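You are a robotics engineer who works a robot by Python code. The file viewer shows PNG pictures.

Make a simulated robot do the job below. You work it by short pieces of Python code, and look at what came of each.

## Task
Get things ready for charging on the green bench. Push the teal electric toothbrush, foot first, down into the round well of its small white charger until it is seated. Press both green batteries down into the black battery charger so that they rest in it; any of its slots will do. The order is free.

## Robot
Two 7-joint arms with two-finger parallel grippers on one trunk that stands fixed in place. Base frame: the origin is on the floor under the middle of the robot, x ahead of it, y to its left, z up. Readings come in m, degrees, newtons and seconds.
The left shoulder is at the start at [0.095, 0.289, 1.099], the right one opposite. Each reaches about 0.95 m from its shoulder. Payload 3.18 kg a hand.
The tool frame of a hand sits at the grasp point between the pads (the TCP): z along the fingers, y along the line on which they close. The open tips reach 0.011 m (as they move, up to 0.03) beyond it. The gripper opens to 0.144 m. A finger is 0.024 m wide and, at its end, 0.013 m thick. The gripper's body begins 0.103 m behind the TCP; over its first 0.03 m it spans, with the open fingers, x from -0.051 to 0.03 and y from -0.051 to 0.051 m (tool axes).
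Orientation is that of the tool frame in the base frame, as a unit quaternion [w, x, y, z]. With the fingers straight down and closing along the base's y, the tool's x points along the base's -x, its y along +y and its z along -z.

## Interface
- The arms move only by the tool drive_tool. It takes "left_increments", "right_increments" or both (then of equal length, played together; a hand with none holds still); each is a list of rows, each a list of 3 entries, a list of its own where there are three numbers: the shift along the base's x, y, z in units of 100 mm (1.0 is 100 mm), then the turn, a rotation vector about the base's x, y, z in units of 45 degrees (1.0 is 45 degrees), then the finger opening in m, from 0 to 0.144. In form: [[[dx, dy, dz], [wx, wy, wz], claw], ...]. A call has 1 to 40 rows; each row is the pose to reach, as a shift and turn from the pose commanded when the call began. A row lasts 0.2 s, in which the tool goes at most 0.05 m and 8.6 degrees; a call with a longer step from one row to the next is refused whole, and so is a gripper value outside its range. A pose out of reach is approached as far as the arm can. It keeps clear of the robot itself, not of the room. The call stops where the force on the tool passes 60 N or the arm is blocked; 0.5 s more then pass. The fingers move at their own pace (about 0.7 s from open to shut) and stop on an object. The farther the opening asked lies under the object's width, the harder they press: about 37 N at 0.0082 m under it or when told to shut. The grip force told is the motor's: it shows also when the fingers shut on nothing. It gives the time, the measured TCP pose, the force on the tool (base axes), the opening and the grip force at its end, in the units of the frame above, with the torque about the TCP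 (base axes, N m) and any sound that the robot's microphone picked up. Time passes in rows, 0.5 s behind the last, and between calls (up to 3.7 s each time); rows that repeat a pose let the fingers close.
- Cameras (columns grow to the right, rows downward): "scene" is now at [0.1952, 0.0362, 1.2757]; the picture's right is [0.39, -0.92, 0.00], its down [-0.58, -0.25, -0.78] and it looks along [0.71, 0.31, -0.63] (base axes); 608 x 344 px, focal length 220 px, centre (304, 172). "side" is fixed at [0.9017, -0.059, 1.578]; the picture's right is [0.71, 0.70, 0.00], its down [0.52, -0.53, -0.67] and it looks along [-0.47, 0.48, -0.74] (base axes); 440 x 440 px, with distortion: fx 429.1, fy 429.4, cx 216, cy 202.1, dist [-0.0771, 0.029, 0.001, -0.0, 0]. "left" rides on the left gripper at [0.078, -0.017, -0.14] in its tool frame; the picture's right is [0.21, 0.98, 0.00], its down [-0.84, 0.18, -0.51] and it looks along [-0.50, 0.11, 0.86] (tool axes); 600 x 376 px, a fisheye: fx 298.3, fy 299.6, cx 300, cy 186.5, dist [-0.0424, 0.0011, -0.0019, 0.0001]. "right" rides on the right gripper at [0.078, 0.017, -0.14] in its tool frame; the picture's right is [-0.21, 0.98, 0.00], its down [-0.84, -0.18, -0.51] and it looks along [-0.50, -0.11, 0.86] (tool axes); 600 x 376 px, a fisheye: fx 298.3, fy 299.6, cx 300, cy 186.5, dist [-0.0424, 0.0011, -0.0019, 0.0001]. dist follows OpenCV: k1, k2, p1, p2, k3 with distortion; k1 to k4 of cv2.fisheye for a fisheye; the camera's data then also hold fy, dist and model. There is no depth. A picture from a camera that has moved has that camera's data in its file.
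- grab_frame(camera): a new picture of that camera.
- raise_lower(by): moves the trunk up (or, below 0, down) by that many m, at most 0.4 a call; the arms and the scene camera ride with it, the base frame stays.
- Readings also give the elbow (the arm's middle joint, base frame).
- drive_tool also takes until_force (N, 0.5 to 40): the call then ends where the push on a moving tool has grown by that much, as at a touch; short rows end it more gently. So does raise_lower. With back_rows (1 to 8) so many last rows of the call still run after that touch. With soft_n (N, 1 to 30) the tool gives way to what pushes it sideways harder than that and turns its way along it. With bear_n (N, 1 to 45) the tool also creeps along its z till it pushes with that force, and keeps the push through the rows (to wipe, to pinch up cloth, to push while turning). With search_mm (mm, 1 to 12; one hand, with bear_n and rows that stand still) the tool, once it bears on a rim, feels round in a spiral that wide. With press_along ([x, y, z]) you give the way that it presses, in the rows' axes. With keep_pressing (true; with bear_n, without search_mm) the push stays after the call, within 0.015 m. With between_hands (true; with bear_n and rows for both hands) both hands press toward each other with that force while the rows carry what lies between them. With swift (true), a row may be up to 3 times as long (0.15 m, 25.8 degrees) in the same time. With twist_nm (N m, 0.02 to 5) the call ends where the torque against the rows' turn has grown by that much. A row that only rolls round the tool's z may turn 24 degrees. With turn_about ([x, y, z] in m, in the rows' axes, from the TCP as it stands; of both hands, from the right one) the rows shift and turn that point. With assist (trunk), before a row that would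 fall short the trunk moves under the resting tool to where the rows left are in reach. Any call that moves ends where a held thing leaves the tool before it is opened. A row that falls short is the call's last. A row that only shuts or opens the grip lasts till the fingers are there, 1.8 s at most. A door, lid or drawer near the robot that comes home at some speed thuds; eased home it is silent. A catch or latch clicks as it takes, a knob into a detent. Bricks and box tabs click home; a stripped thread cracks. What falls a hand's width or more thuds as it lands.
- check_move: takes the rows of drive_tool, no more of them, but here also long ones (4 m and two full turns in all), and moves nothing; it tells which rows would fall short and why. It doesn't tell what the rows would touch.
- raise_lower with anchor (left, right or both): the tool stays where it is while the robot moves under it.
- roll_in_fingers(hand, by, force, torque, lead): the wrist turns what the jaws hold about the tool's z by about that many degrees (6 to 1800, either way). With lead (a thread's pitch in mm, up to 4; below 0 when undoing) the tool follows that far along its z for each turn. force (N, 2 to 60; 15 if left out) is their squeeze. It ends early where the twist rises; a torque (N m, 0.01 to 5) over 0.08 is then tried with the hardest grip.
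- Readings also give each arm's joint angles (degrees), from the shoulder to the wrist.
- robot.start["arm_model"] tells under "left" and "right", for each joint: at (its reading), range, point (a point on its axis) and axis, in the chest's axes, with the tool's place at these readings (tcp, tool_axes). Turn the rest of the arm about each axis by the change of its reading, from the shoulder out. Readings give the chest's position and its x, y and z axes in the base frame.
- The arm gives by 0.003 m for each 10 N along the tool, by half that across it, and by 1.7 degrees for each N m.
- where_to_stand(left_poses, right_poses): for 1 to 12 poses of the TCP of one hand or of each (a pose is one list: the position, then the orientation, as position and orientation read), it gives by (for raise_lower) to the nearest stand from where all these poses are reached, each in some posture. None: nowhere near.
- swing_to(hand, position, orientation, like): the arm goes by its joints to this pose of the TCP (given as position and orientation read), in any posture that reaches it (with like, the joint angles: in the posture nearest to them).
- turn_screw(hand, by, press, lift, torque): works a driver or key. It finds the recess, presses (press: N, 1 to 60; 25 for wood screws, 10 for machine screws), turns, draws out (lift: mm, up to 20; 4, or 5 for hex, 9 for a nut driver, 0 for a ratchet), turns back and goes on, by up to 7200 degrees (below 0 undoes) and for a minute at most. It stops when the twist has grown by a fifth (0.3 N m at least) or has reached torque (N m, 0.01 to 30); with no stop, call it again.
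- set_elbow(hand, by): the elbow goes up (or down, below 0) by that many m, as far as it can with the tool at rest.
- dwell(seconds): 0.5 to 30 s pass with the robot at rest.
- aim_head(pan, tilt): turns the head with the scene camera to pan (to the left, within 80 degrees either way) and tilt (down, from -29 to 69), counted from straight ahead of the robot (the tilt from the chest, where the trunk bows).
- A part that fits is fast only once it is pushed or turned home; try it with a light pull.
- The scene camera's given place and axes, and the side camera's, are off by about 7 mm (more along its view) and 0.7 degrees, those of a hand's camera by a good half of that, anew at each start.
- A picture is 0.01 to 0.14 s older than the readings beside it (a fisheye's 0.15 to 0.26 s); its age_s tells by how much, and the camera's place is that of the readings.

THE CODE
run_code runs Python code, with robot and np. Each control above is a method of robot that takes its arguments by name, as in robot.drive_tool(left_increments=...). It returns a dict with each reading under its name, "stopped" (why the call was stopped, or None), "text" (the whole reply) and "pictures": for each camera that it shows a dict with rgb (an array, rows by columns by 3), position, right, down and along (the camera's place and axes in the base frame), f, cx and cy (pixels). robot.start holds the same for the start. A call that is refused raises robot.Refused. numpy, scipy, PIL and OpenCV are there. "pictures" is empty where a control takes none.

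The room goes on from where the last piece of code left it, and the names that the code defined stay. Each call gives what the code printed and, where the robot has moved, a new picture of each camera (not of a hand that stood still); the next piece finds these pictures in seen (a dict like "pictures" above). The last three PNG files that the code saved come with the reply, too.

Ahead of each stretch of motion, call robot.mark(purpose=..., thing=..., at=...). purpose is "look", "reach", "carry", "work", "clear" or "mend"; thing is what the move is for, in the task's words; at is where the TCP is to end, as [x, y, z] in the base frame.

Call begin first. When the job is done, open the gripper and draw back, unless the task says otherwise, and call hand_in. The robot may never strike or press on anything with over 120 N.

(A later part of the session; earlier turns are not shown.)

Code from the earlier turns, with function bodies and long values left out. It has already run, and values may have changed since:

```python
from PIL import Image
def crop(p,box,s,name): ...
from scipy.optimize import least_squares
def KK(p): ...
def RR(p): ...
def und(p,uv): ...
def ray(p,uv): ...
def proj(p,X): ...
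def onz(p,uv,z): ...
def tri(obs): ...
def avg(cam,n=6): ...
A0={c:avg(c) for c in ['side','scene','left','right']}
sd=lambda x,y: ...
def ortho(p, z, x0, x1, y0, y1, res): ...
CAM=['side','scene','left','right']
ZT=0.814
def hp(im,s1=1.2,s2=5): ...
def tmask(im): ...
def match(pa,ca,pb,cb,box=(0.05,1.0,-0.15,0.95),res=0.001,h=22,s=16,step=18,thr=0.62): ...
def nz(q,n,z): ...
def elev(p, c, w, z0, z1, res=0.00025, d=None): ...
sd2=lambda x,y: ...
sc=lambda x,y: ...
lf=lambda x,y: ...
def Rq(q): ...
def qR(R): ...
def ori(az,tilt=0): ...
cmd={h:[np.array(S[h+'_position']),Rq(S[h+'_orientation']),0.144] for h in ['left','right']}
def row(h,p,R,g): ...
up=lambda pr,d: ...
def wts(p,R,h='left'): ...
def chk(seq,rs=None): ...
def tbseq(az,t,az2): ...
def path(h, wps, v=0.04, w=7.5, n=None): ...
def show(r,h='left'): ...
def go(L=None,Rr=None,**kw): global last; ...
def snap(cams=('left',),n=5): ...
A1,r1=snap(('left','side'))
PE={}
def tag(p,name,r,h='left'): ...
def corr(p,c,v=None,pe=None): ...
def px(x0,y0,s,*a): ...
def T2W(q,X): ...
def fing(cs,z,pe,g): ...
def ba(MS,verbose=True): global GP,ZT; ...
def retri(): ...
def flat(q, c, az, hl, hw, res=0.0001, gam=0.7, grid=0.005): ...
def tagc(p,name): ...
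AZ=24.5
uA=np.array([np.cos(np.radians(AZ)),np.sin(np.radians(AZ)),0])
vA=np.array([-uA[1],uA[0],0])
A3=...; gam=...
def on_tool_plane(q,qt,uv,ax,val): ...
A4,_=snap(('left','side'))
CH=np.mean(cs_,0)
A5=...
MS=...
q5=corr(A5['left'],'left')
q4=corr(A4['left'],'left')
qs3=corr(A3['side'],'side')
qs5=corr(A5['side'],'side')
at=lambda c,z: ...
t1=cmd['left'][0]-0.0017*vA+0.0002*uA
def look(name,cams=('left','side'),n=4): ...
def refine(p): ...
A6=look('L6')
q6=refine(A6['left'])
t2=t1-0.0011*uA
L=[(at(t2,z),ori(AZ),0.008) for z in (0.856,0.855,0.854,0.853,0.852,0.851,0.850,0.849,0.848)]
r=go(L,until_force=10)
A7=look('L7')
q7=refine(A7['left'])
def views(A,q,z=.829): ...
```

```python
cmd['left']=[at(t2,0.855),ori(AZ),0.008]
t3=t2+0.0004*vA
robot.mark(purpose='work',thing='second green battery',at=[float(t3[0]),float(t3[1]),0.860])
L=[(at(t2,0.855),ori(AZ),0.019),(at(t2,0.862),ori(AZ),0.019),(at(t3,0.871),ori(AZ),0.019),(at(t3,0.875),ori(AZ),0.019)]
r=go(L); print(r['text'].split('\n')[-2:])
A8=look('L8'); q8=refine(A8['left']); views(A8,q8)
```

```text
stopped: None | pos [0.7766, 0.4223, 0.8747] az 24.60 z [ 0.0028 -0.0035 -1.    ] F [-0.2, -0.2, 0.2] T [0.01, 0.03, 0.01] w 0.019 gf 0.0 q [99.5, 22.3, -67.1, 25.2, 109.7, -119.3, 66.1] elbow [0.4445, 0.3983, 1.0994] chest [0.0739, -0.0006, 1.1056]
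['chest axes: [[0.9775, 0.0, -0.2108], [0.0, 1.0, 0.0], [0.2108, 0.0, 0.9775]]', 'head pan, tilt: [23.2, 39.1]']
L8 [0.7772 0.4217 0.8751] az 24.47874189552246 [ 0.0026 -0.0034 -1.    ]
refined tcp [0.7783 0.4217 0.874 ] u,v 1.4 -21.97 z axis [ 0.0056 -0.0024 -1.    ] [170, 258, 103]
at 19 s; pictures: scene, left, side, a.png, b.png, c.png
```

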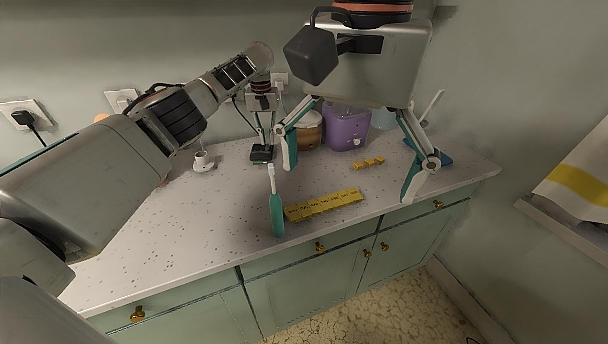

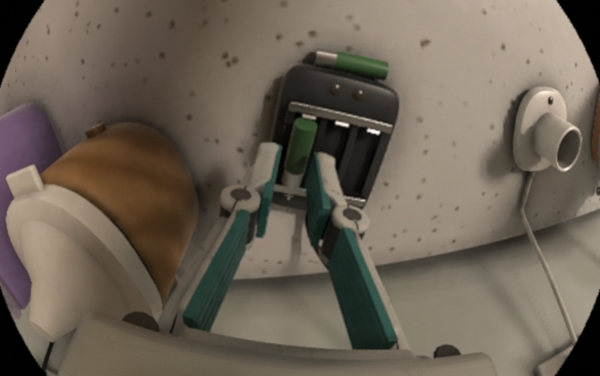

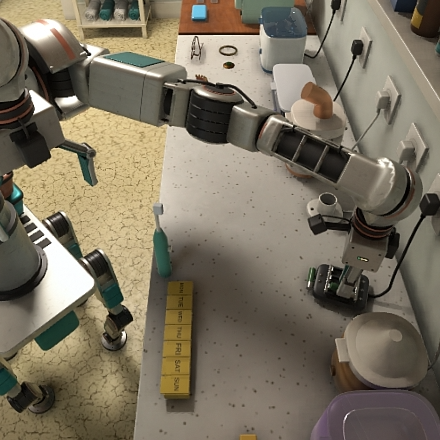

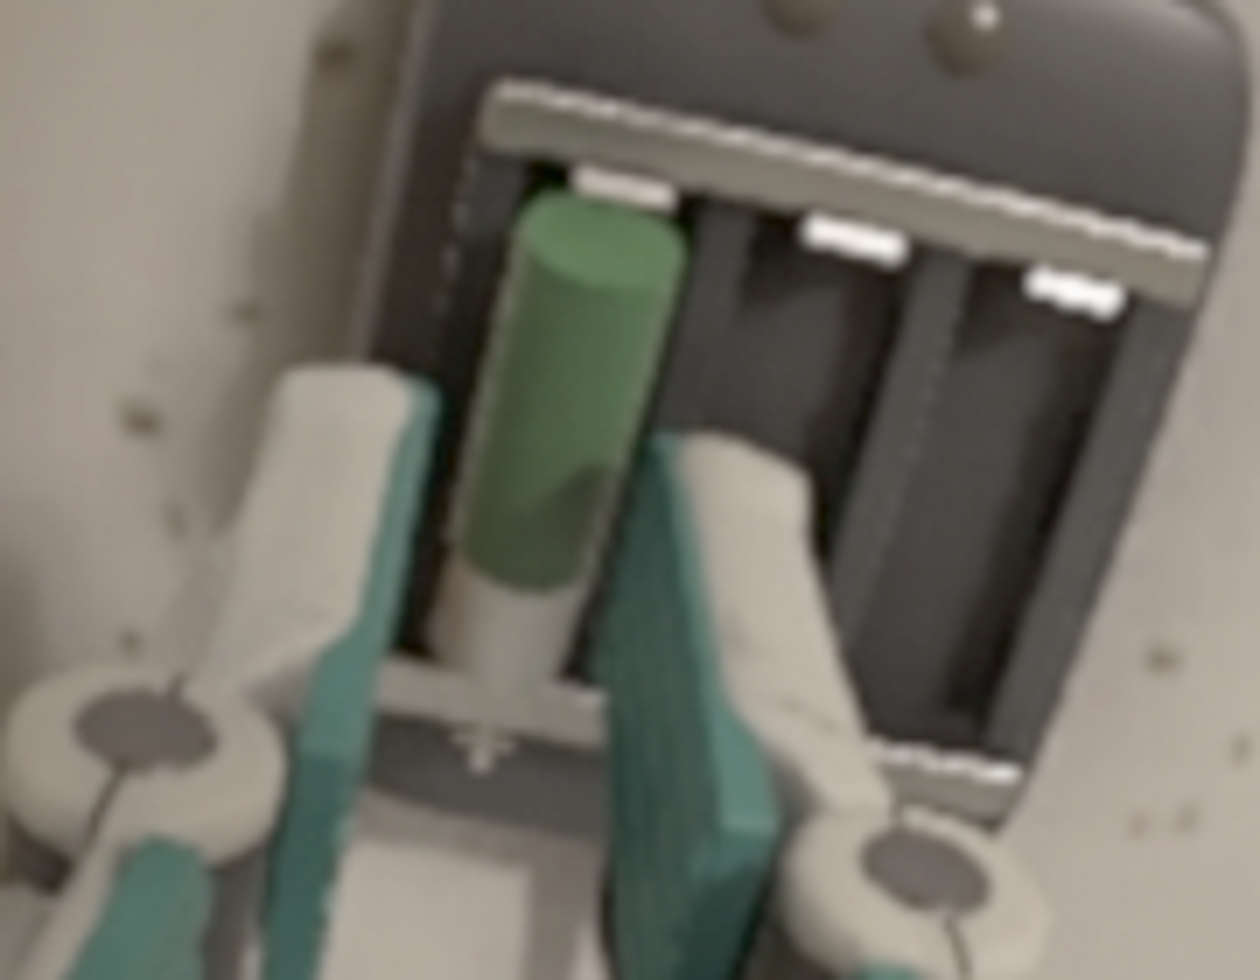

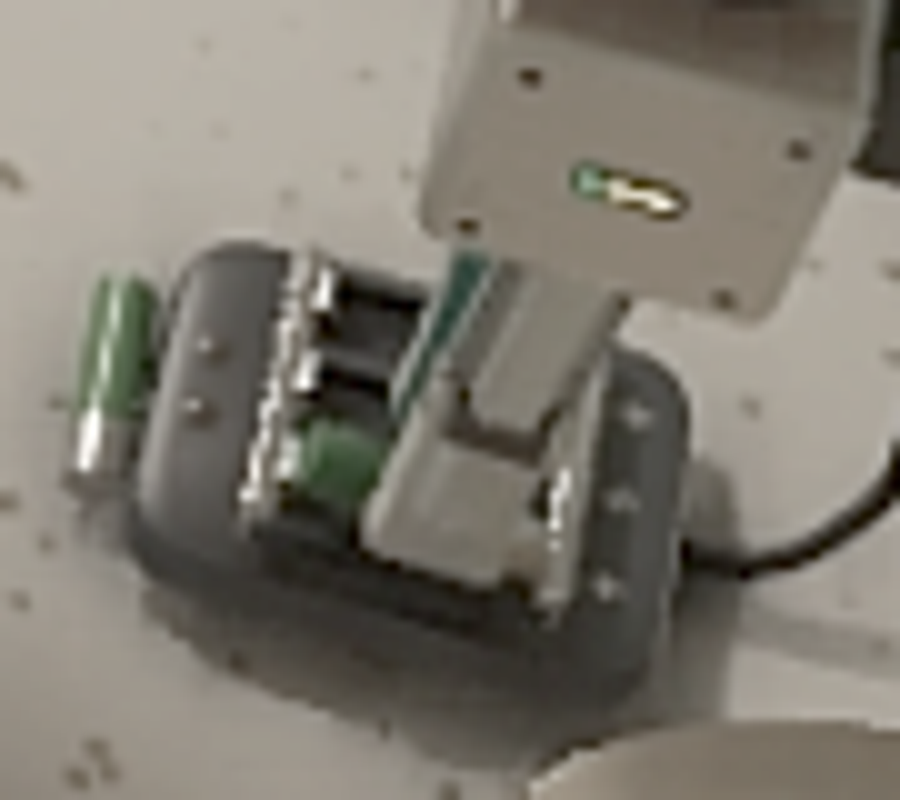

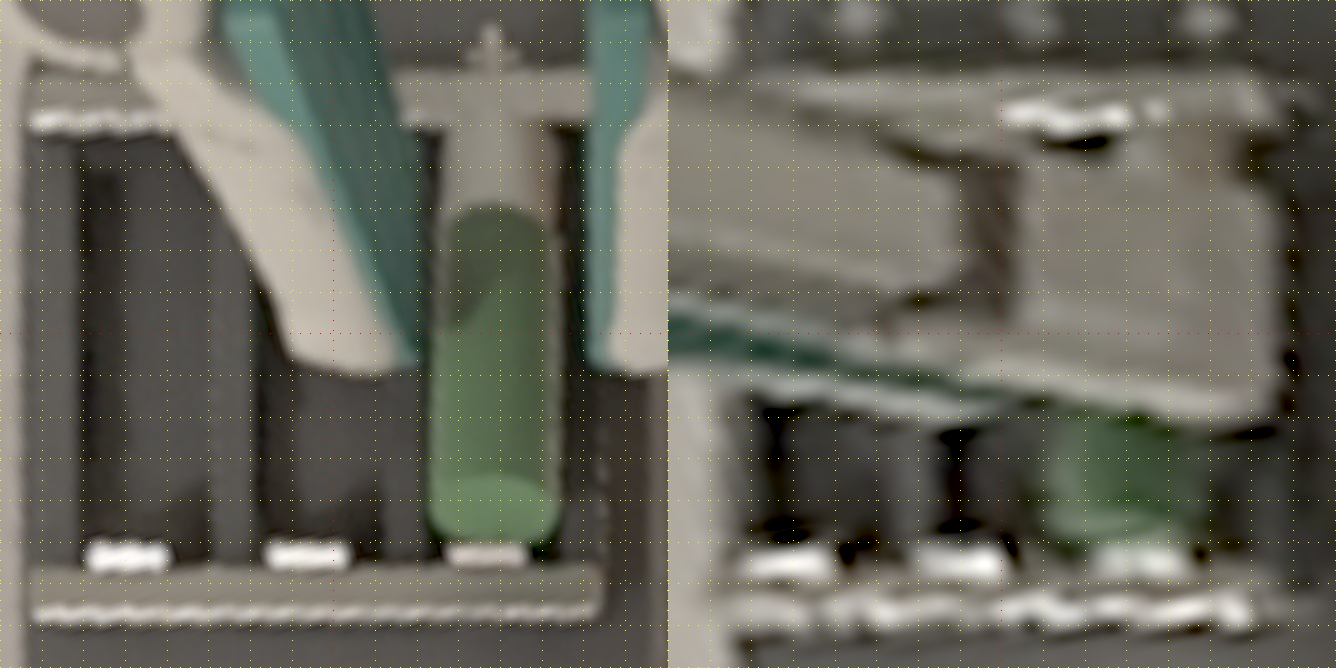

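```python
t4=cmd['left'][0]+(-0.0075-0.0012)*uA+(0.0026)*vA
robot.mark(purpose='work',thing='second green battery',at=[float(t4[0]),float(t4[1]),0.860])
r=go([(at(t4,0.875),ori(AZ),0.0),(at(t4,0.873),ori(AZ),0.0)])
L=[(at(t4,z),ori(AZ),0.0) for z in np.arange(0.871,0.8459,-0.002)]
r=go(L,until_force=20); print(r['text'].split('\n')[-2:])
A9=look('L9'); q9=refine(A9['left']); views(A9,q9)
```

```text
stopped: None | pos [0.768, 0.4206, 0.8734] az 24.49 z [-0.0011 -0.0043 -1.    ] F [-0.1, -0.1, -0.6] T [0.01, 0.0, 0.02] w 0.0001 gf 28.4 q [97.7, 26.1, -66.6, 33.6, 112.0, -121.9, 71.7] elbow [0.4332, 0.4248, 1.0864] chest [0.074, -0.0007, 1.1057]
stopped: stopped in row 13 (left hand): the force on the tool changed by as much as was asked; the commanded pose now lies on the row's line, as far along as the tool got | pos [0.7696, 0.4217, 0.8604] az 24.49 z [-0.0011 -0.0043 -1.    ] F [0.5, 0.6, 3.0] T [0.05, -0.04, 0.01] w 0.0001 gf 30.1 q [96.7, 25.7, -66.2, 32.9, 110.3, -120.0, 70.2] elbow [0.4308, 0.4221, 1.0796] chest [0.0739, -0.0007, 1.1052]
['head pan, tilt: [23.2, 39.1]', "stopped in row 13 (left hand): the force on the tool changed by as much as was asked; the commanded pose now lies on the row's line, as far along as the tool got"]
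L9 [0.7706 0.4209 0.8597] az 24.613187631758482 [-0.0021 -0.0034 -1.    ]
refined tcp [0.77   0.4209 0.8599] u,v -6.53 -19.21 z axis [ 0.0009 -0.0031 -1.    ] [178, 221, 103]
at 24 s; pictures: scene, left, side, a.png, b.png, c.png
```

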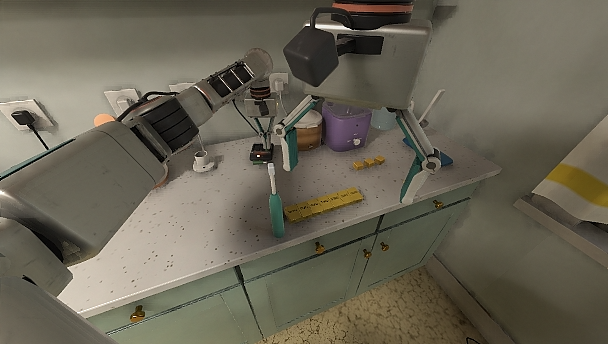

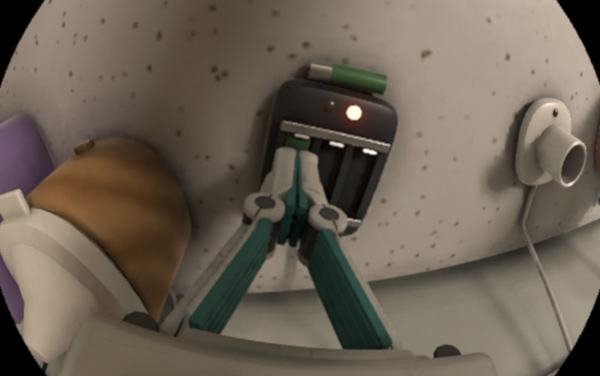

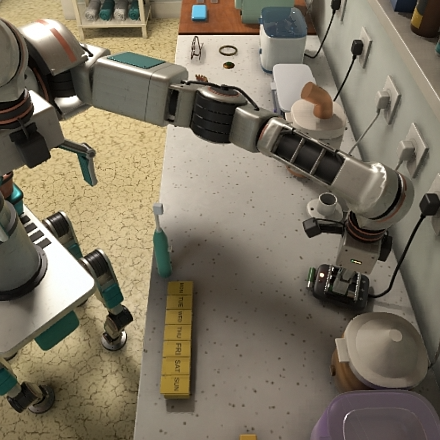

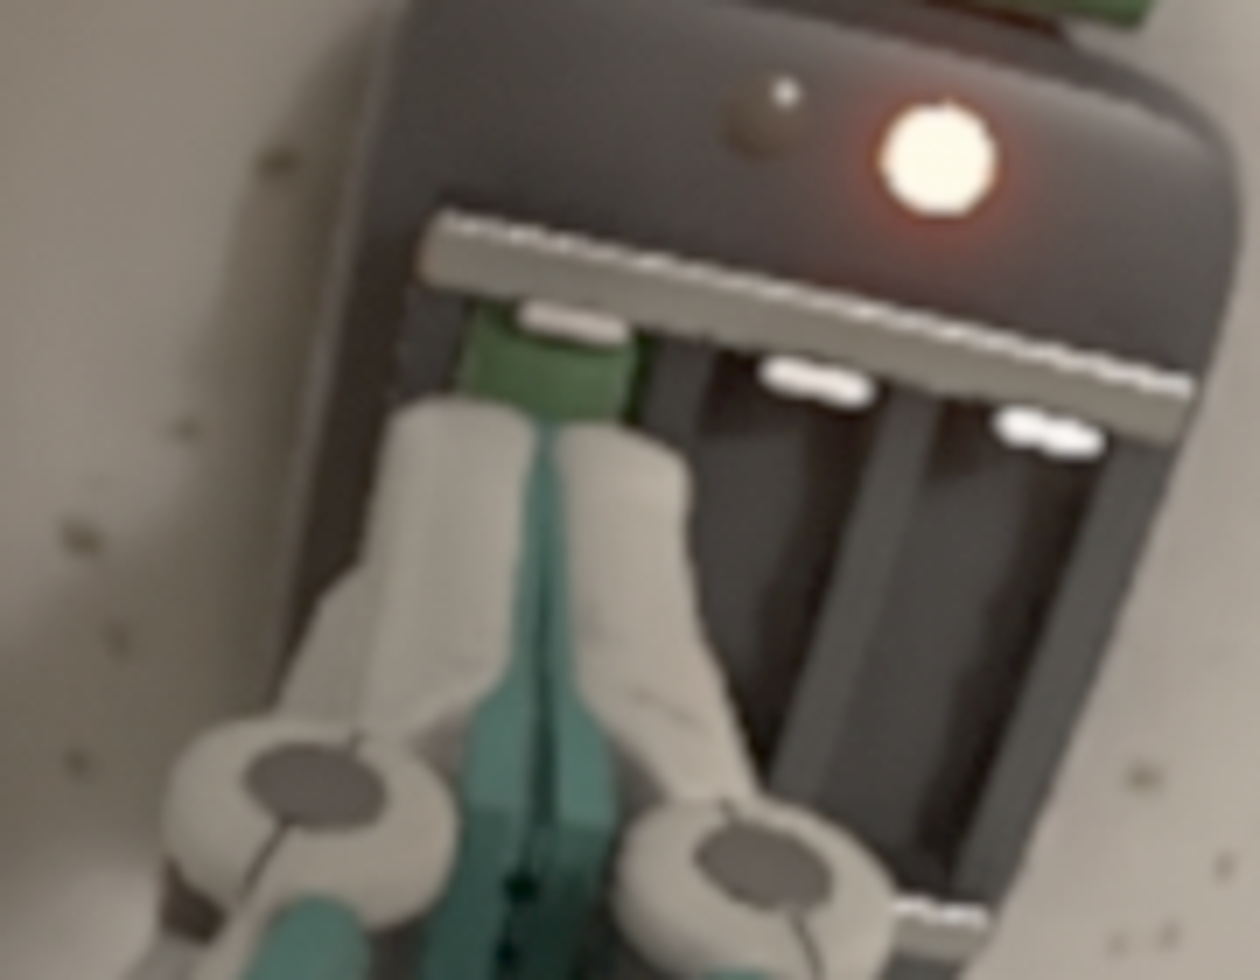

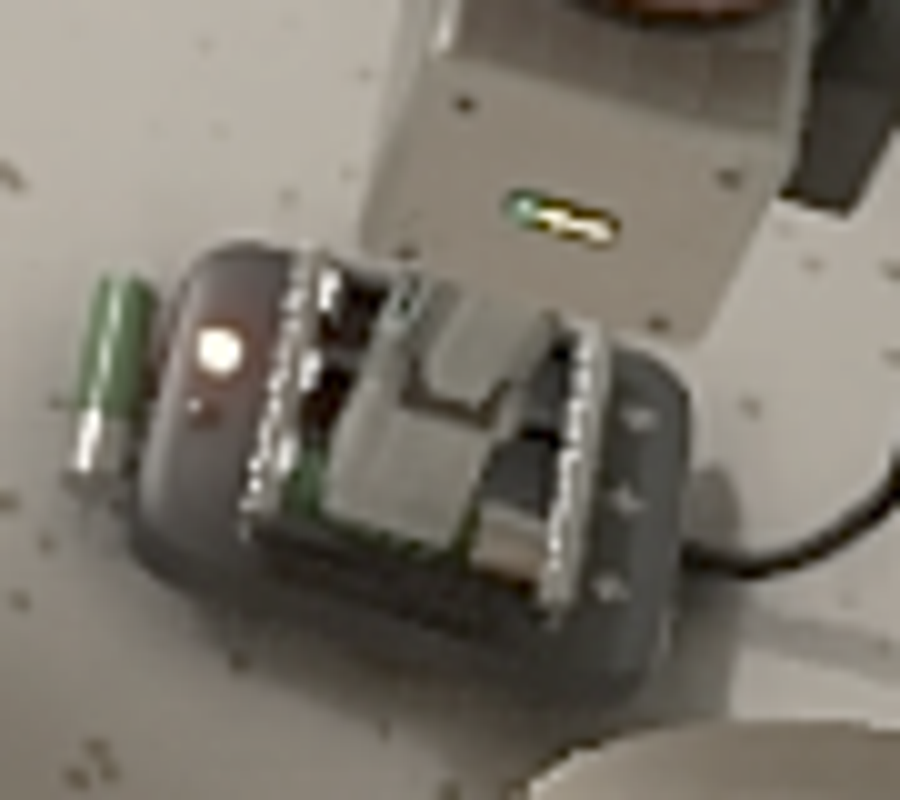

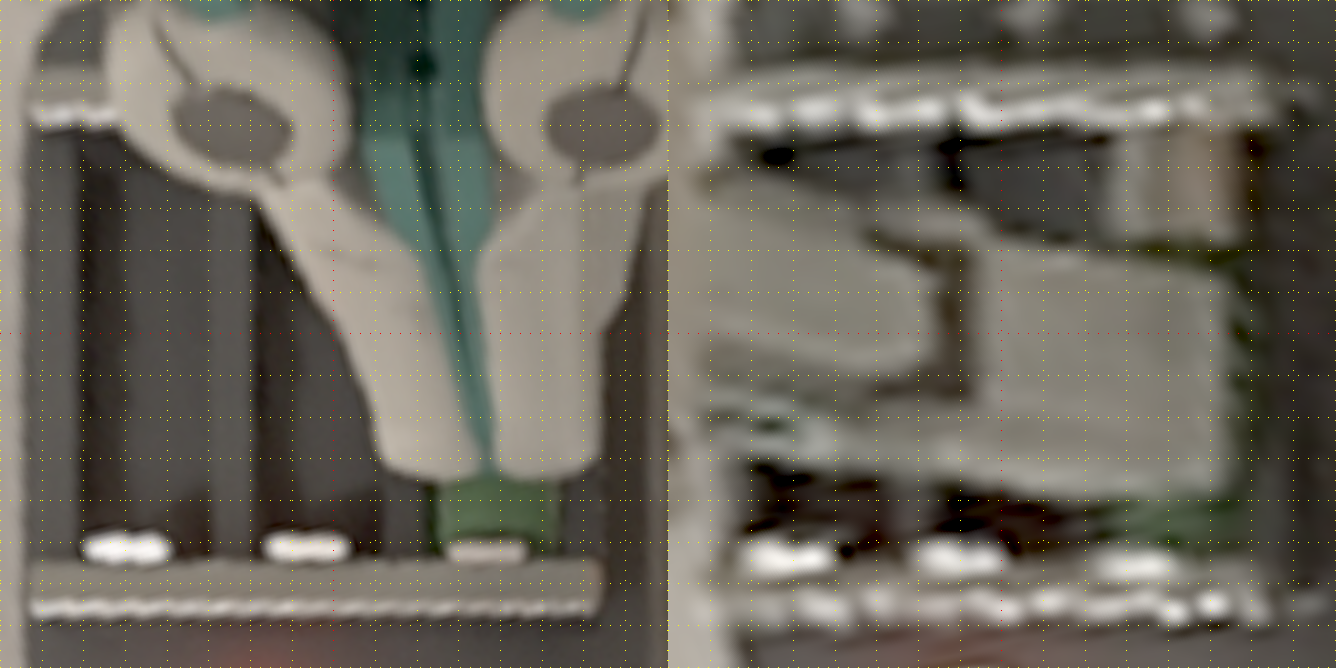

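```python
qs9=corr(A9['side'],'side')
cF=at(CH-0.068*uA+0.003*vA,ZT+.00725)
Image.fromarray(np.hstack([flat(k,cF,AZ,.03,.04,res=.00012,gam=.55) for k in (q9,qs9)])).save('a.png')
Image.fromarray(np.hstack([flat(k,at(cF,.817),AZ,.03,.04,res=.00012,gam=.55) for k in (q9,qs9)])).save('b.png')
print(cF,q9['position'])
```

```text
[0.7048 0.4157 0.806 ] [0.702  0.3751 0.9946]
at 24 s; pictures: a.png, b.png
```

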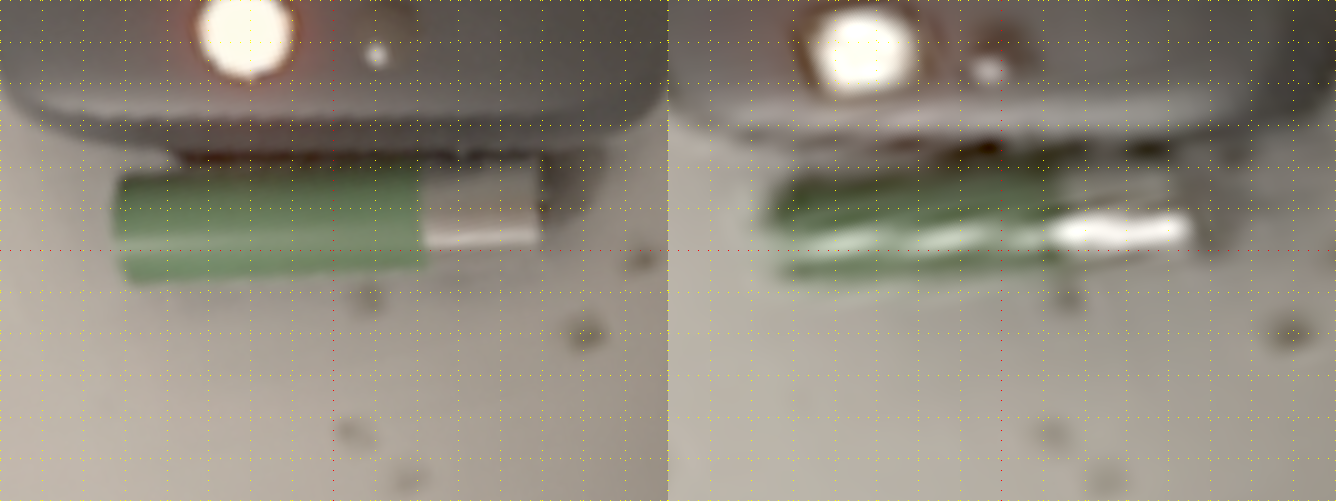

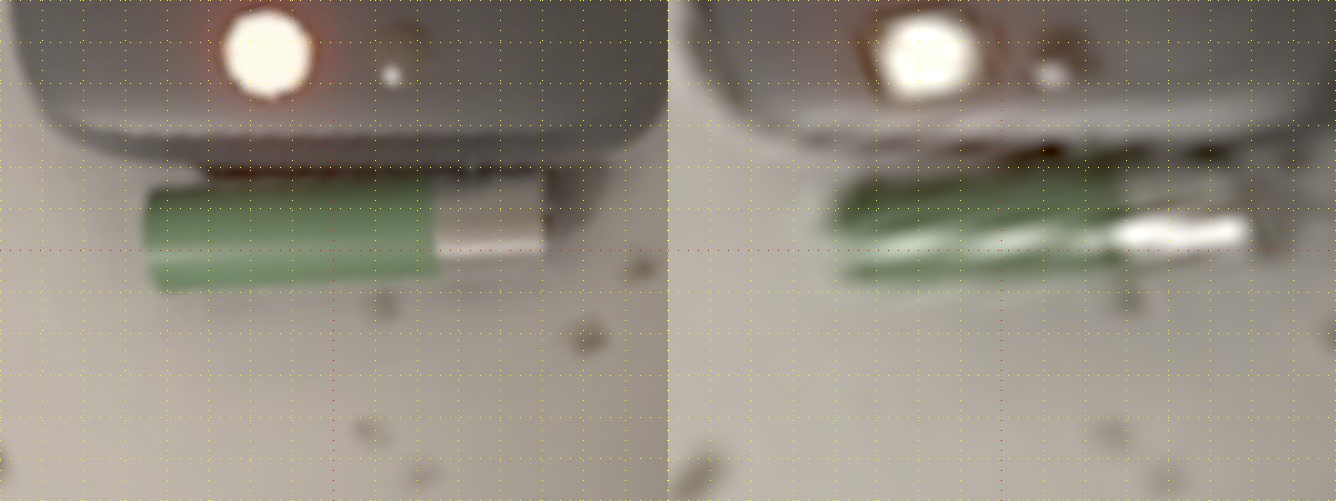

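```python
cmd['left']=[at(t4,0.859),ori(AZ),0.0]
off=q9['tcp']-at(t4,q9['tcp'][2]); print('offset',off)
e1=at(cF-0.0028*uA-off,0.8305)
robot.mark(purpose='mend',thing='first green battery',at=list(map(float,e1)))
L=path('left',[(at(t4-0.003*uA,0.874),ori(AZ),0.0),(at(e1+0.008*uA,0.874),ori(26),0.064),(at(e1,0.855),ori(26),0.064)],v=0.018)
L=[(p,R,0.0 if i<1 else 0.064) for i,(p,R,g) in enumerate(L)]
r=go(L)
A10=look('L10'); q10=refine(A10['left']); print((q10['tcp']-cF)@uA,(q10['tcp']-cF)@vA)
crop(gam(A10['left']),(200,80,420,260),6,'a.png')
Image.fromarray(np.hstack([flat(k,cF,AZ,.03,.04,res=.00012,gam=.55) for k in (q10,corr(A10['side'],'side'))])).save('b.png')
```

```text
offset [0.0019 0.0008 0.    ]
stopped: None | pos [0.7005, 0.4151, 0.8551] az 25.65 z [ 0.002   0.0004 -1.    ] F [-0.7, -1.4, 1.0] T [0.0, -0.03, 0.0] w 0.0647 gf 0.0 q [90.5, 41.8, -67.1, 66.5, 119.2, -124.4, 90.8] elbow [0.3802, 0.5088, 1.0533] chest [0.0739, -0.0006, 1.1057]
L10 [0.7024 0.4149 0.8537] az 25.69780133916407 [ 0.0022  0.0016 -1.    ]
refined tcp [0.7016 0.4154 0.8544] u,v -71.0 4.07 z axis [ 0.0033  0.0018 -1.    ] [226, 123, 132]
-0.0029973649865806815 0.0010671930874705457
at 26 s; pictures: scene, left, side, a.png, b.png
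```

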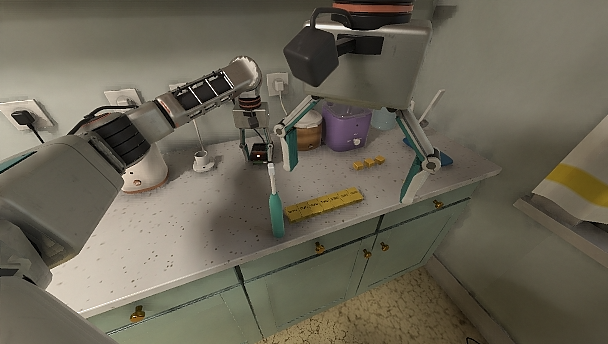

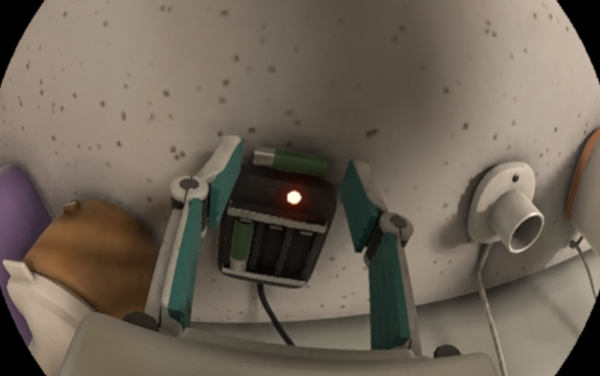

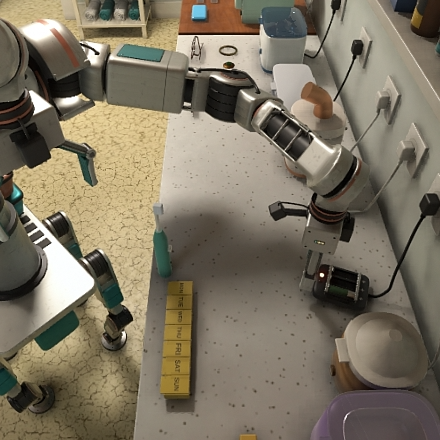

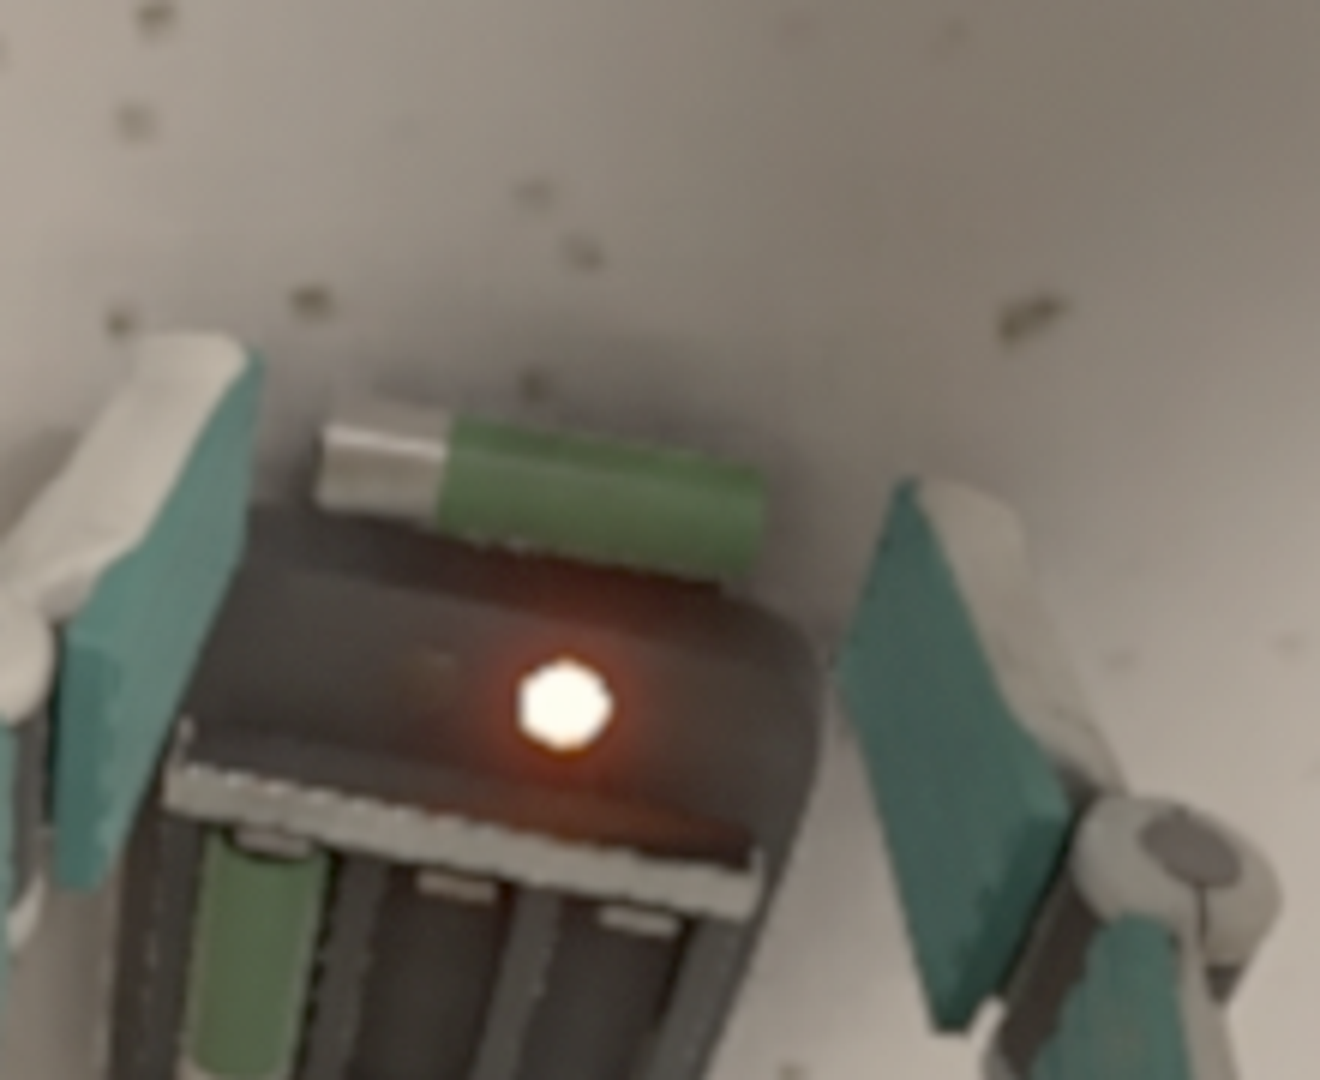

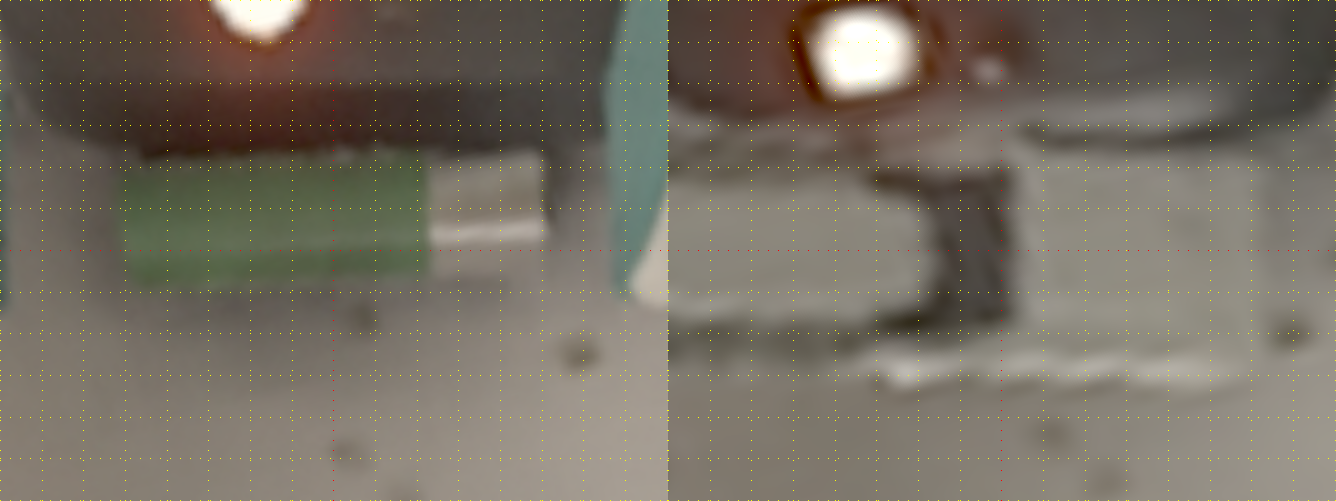

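```python
e1=e1-0.001*vA
r=go([(at(e1,z),ori(26),0.064) for z in (0.85,0.845,0.84,0.835,0.831)],until_force=4)
if not r['stopped']:
    r=go([(at(e1,0.831),ori(26),0.046)])
    if 0.047<r['left_gripper_width']<0.053:
        e2=at(e1-0.055*uA,0.831)
        robot.mark(purpose='mend',thing='first green battery',at=list(map(float,e2)))
        r=go(path('left',[(at(e1-0.012*uA,0.834),ori(26),0.046),(at(e1-0.045*uA,0.834),ori(48),0.046),(e2,ori(52),0.046)],v=0.012,w=6))
A11=look('L11'); q11=refine(A11['left'])
crop(gam(A11['left']),(200,80,420,260),6,'a.png')
Image.fromarray(np.hstack([flat(k,at(q11['tcp'],ZT+.00725),52,.03,.04,res=.00012,gam=.55) for k in (q11,corr(A11['side'],'side'))])).save('b.png')
```

```text
stopped: None | pos [0.7, 0.4134, 0.8291] az 25.65 z [ 0.  0. -1.] F [-0.9, 0.5, -0.2] T [0.0, -0.02, -0.03] w 0.0642 gf 0.2 q [88.0, 41.5, -66.8, 66.4, 116.4, -121.4, 89.1] elbow [0.3792, 0.5086, 1.0414] chest [0.0741, -0.0006, 1.1056]
stopped: None | pos [0.7, 0.4132, 0.8294] az 26.24 z [-0.0005  0.0019 -1.    ] F [-0.1, -0.1, -0.2] T [-0.06, 0.0, -0.01] w 0.05 gf 14.6 q [88.1, 41.5, -66.8, 66.4, 116.4, -121.3, 89.5] elbow [0.3792, 0.5086, 1.0414] chest [0.074, -0.0006, 1.1057]
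stopped: None | pos [0.6519, 0.3908, 0.831] az 51.95 z [ 0.  0. -1.] F [0.1, 0.2, 0.0] T [-0.04, -0.04, 0.01] w 0.05 gf 14.4 q [89.3, 48.8, -73.1, 82.7, 120.6, -118.2, 123.9] elbow [0.3509, 0.5429, 1.053] chest [0.0739, -0.0006, 1.1057]
L11 [0.6521 0.3898 0.8295] az 51.902521683096545 [-0.0033 -0.0013 -1.    ]
refined tcp [0.6531 0.39   0.8299] u,v -125.74 1.13 z axis [ 0.0011  0.0012 -1.    ] [243, 91, 116]
at 30 s; pictures: scene, left, side, a.png, b.png
```

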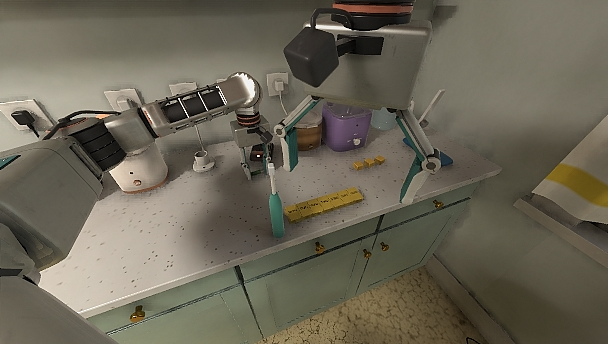

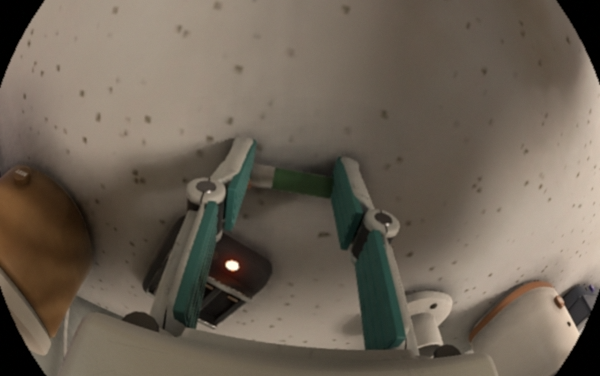

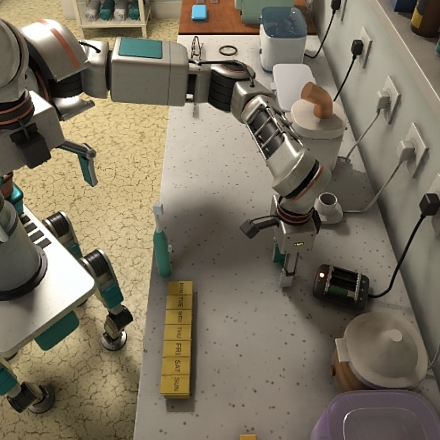

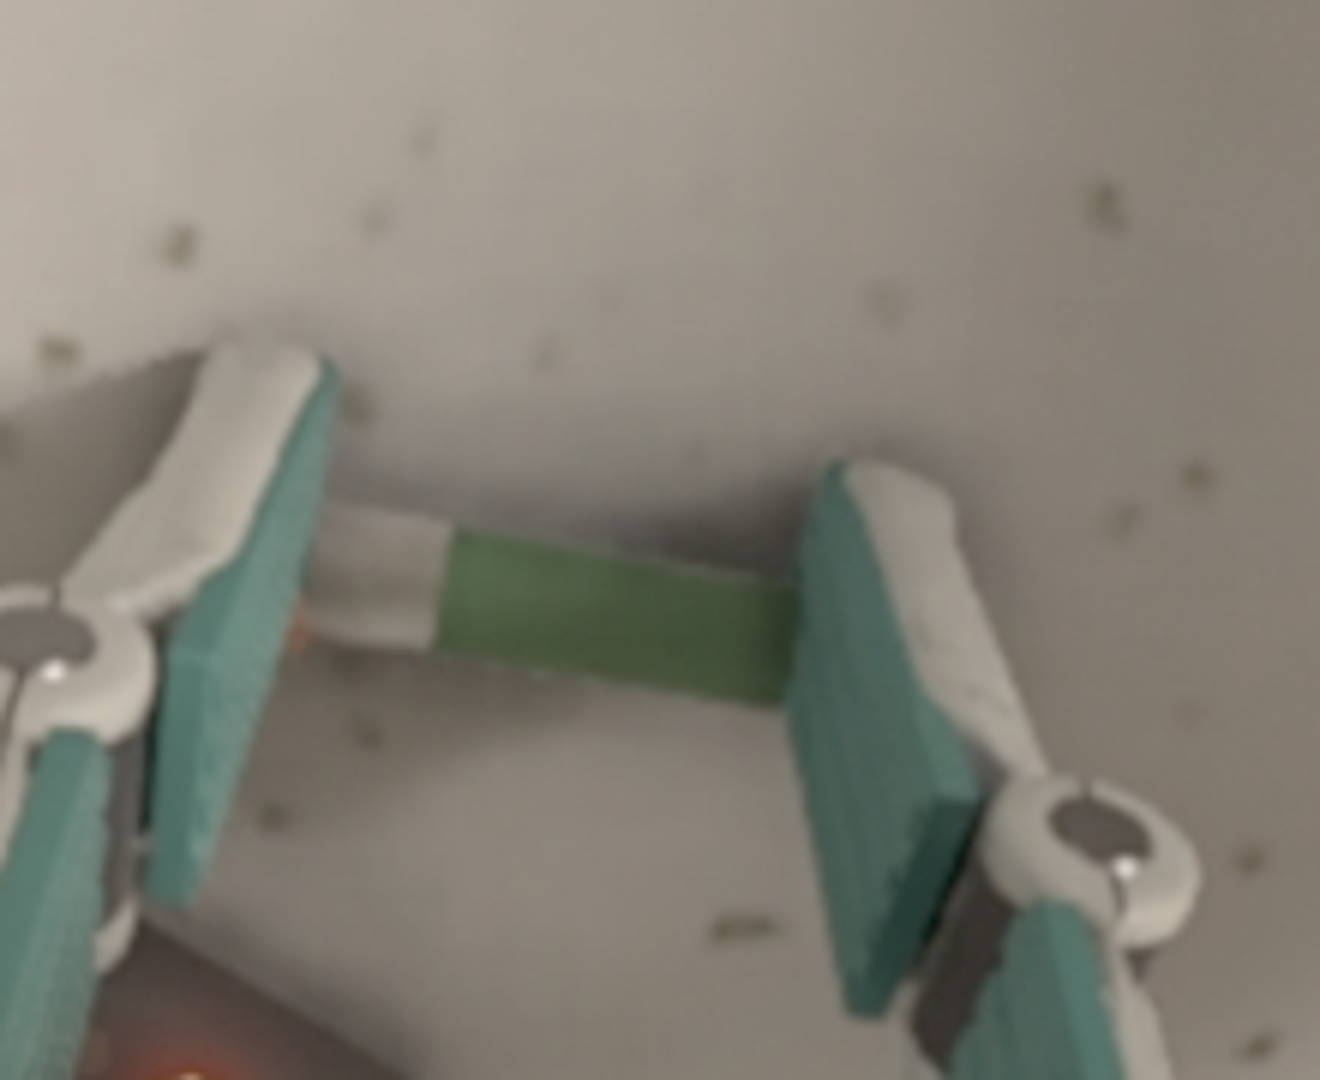

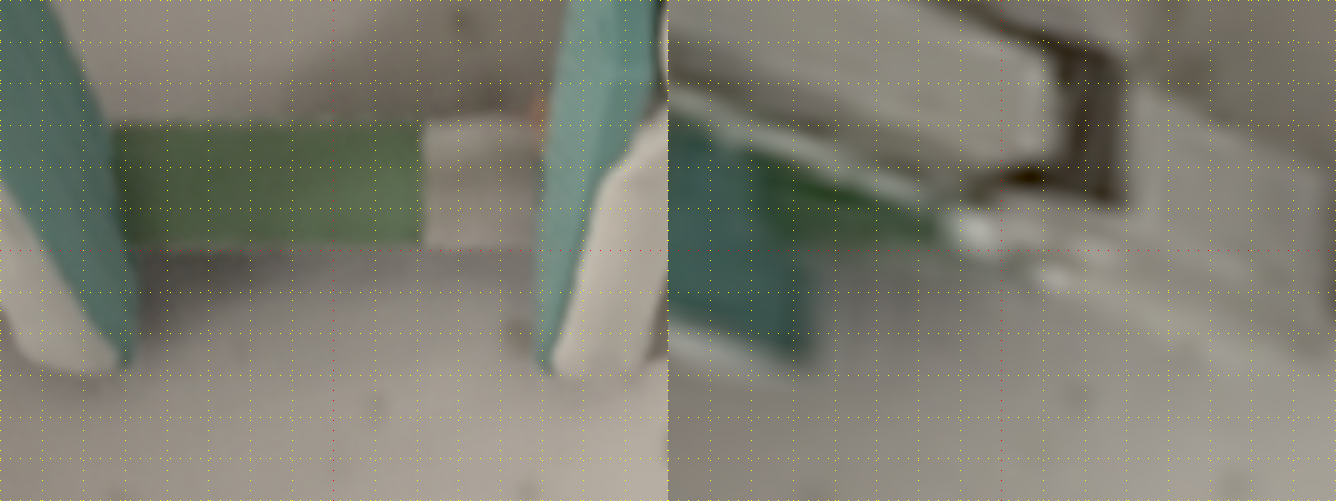

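```python
d52=np.array([np.cos(np.radians(52)),np.sin(np.radians(52)),0])
e3=e2+0.0077*d52
robot.mark(purpose='mend',thing='first green battery',at=list(map(float,at(e3,0.829))))
L=[(e2,ori(52),0.066),(at(e2,0.84),ori(52),0.066),(at(e3,0.85),ori(45),0.066),(at(e3,0.85),ori(25),0.066),(at(e3,0.85),ori(3),0.06),(at(e3,0.85),ori(-19),0.045),(at(e3,0.85),ori(-37.4),0.03)]
r=go(L)
A12=look('L12'); q12=refine(A12['left'])
Image.fromarray(np.hstack([flat(k,at(q12['tcp'],ZT+.00725),-37.4,.04,.025,res=.0001,gam=.6) for k in (q12,corr(A12['side'],'side'))])).save('b.png')
```

```text
stopped: None | pos [0.655, 0.3962, 0.849] az -37.56 z [-0.0051 -0.0025 -1.    ] F [1.1, 0.2, -0.2] T [-0.01, -0.01, 0.02] w 0.03 gf 0.0 q [82.1, 45.7, -57.9, 80.9, 121.8, -132.3, 40.1] elbow [0.3568, 0.5317, 1.0243] chest [0.0746, -0.0002, 1.1064]
L12 [0.6558 0.3948 0.849 ] az -37.39764509819858 [-0.0029 -0.0011 -1.    ]
refined tcp [0.6562 0.3964 0.8485] u,v -120.28 5.63 z axis [-0.0033 -0.0029 -1.    ] [300, 105, 214]
at 32 s; pictures: scene, left, side, b.png
```

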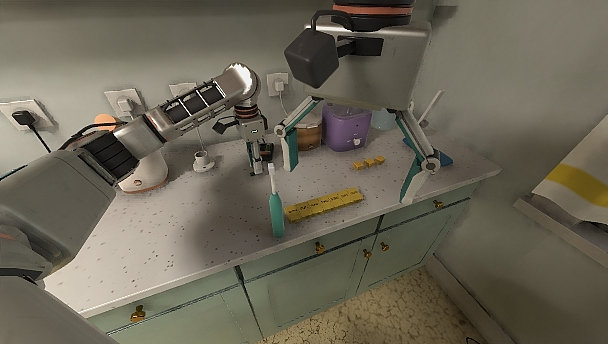

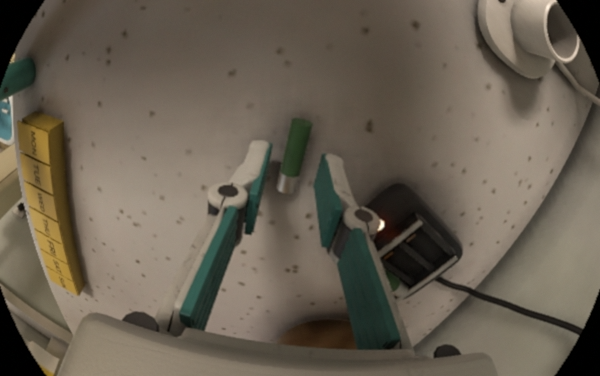

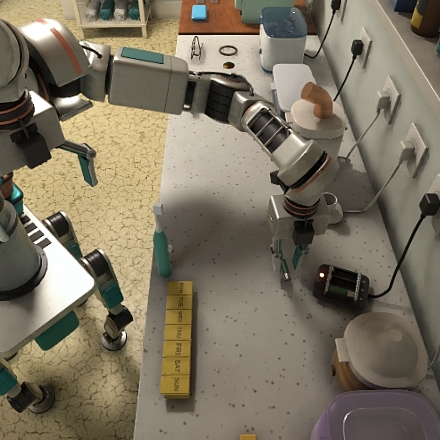

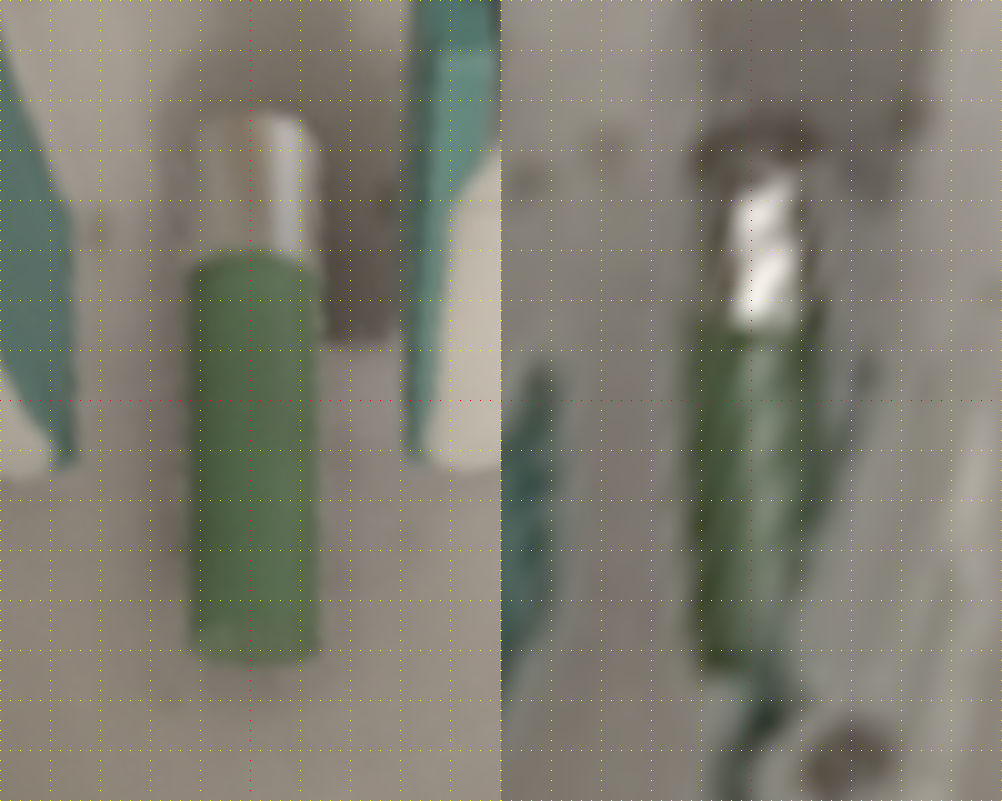

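```python
g3=at(e3,0.8302)
robot.mark(purpose='reach',thing='first green battery',at=list(map(float,g3)))
r=go([(at(e3,0.843),ori(-37.4),0.03),(at(e3,0.835),ori(-37.4),0.03),(g3,ori(-37.4),0.03),(g3,ori(-37.4),0.03),(g3,ori(-37.4),0.008)])
s2=at(CH+0.0239*vA-0.0009*uA-np.array([0.0008,0.0008,0]),0.870)
if 0.013<r['left_gripper_width']<0.015:
    robot.mark(purpose='carry',thing='first green battery',at=[float(s2[0]),float(s2[1]),0.856])
    r=go(path('left',[(g3+[0.005,0.003,.022],ori(-32),0.008),(at((g3+s2)/2,.873),ori(0),0.008),(s2+[-.012,-.006,.004],ori(AZ-2),0.008),(s2,ori(AZ),0.008)],v=0.02,w=6))
A13=look('L13'); q13=refine(A13['left']); views(A13,q13)
Image.fromarray(np.hstack([flat(q,T2W(q,[0,0,.0222])[0],AZ,.04,.02,gam=.55) for q in (q13,q5)])).save('b.png')
```

```text
stopped: None | pos [0.6565, 0.3976, 0.8291] az -37.34 z [-0.0019  0.0006 -1.    ] F [0.1, 0.2, 0.1] T [0.02, 0.01, -0.01] w 0.0137 gf 19.2 q [79.7, 45.4, -57.2, 80.6, 118.5, -129.8, 38.0] elbow [0.3557, 0.5306, 1.0127] chest [0.0746, -0.0002, 1.1064]
stopped: None | pos [0.7567, 0.4617, 0.8704] az 24.49 z [ 0.0043 -0.0011 -1.    ] F [0.0, -0.4, 0.5] T [-0.01, 0.01, -0.03] w 0.0137 gf 18.2 q [96.1, 30.5, -64.7, 36.0, 110.8, -122.0, 69.2] elbow [0.4227, 0.4493, 1.0833] chest [0.0745, -0.0001, 1.1064]
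L13 [0.758  0.462  0.8684] az 24.47722817795986 [ 0.0036  0.0004 -1.    ]
refined tcp [0.7561 0.4614 0.8693] u,v -2.37 23.34 z axis [ 0.0033 -0.0024 -1.    ] [146, 158, 78]
at 37 s; pictures: scene, left, side, a.png, c.png, b.png
```

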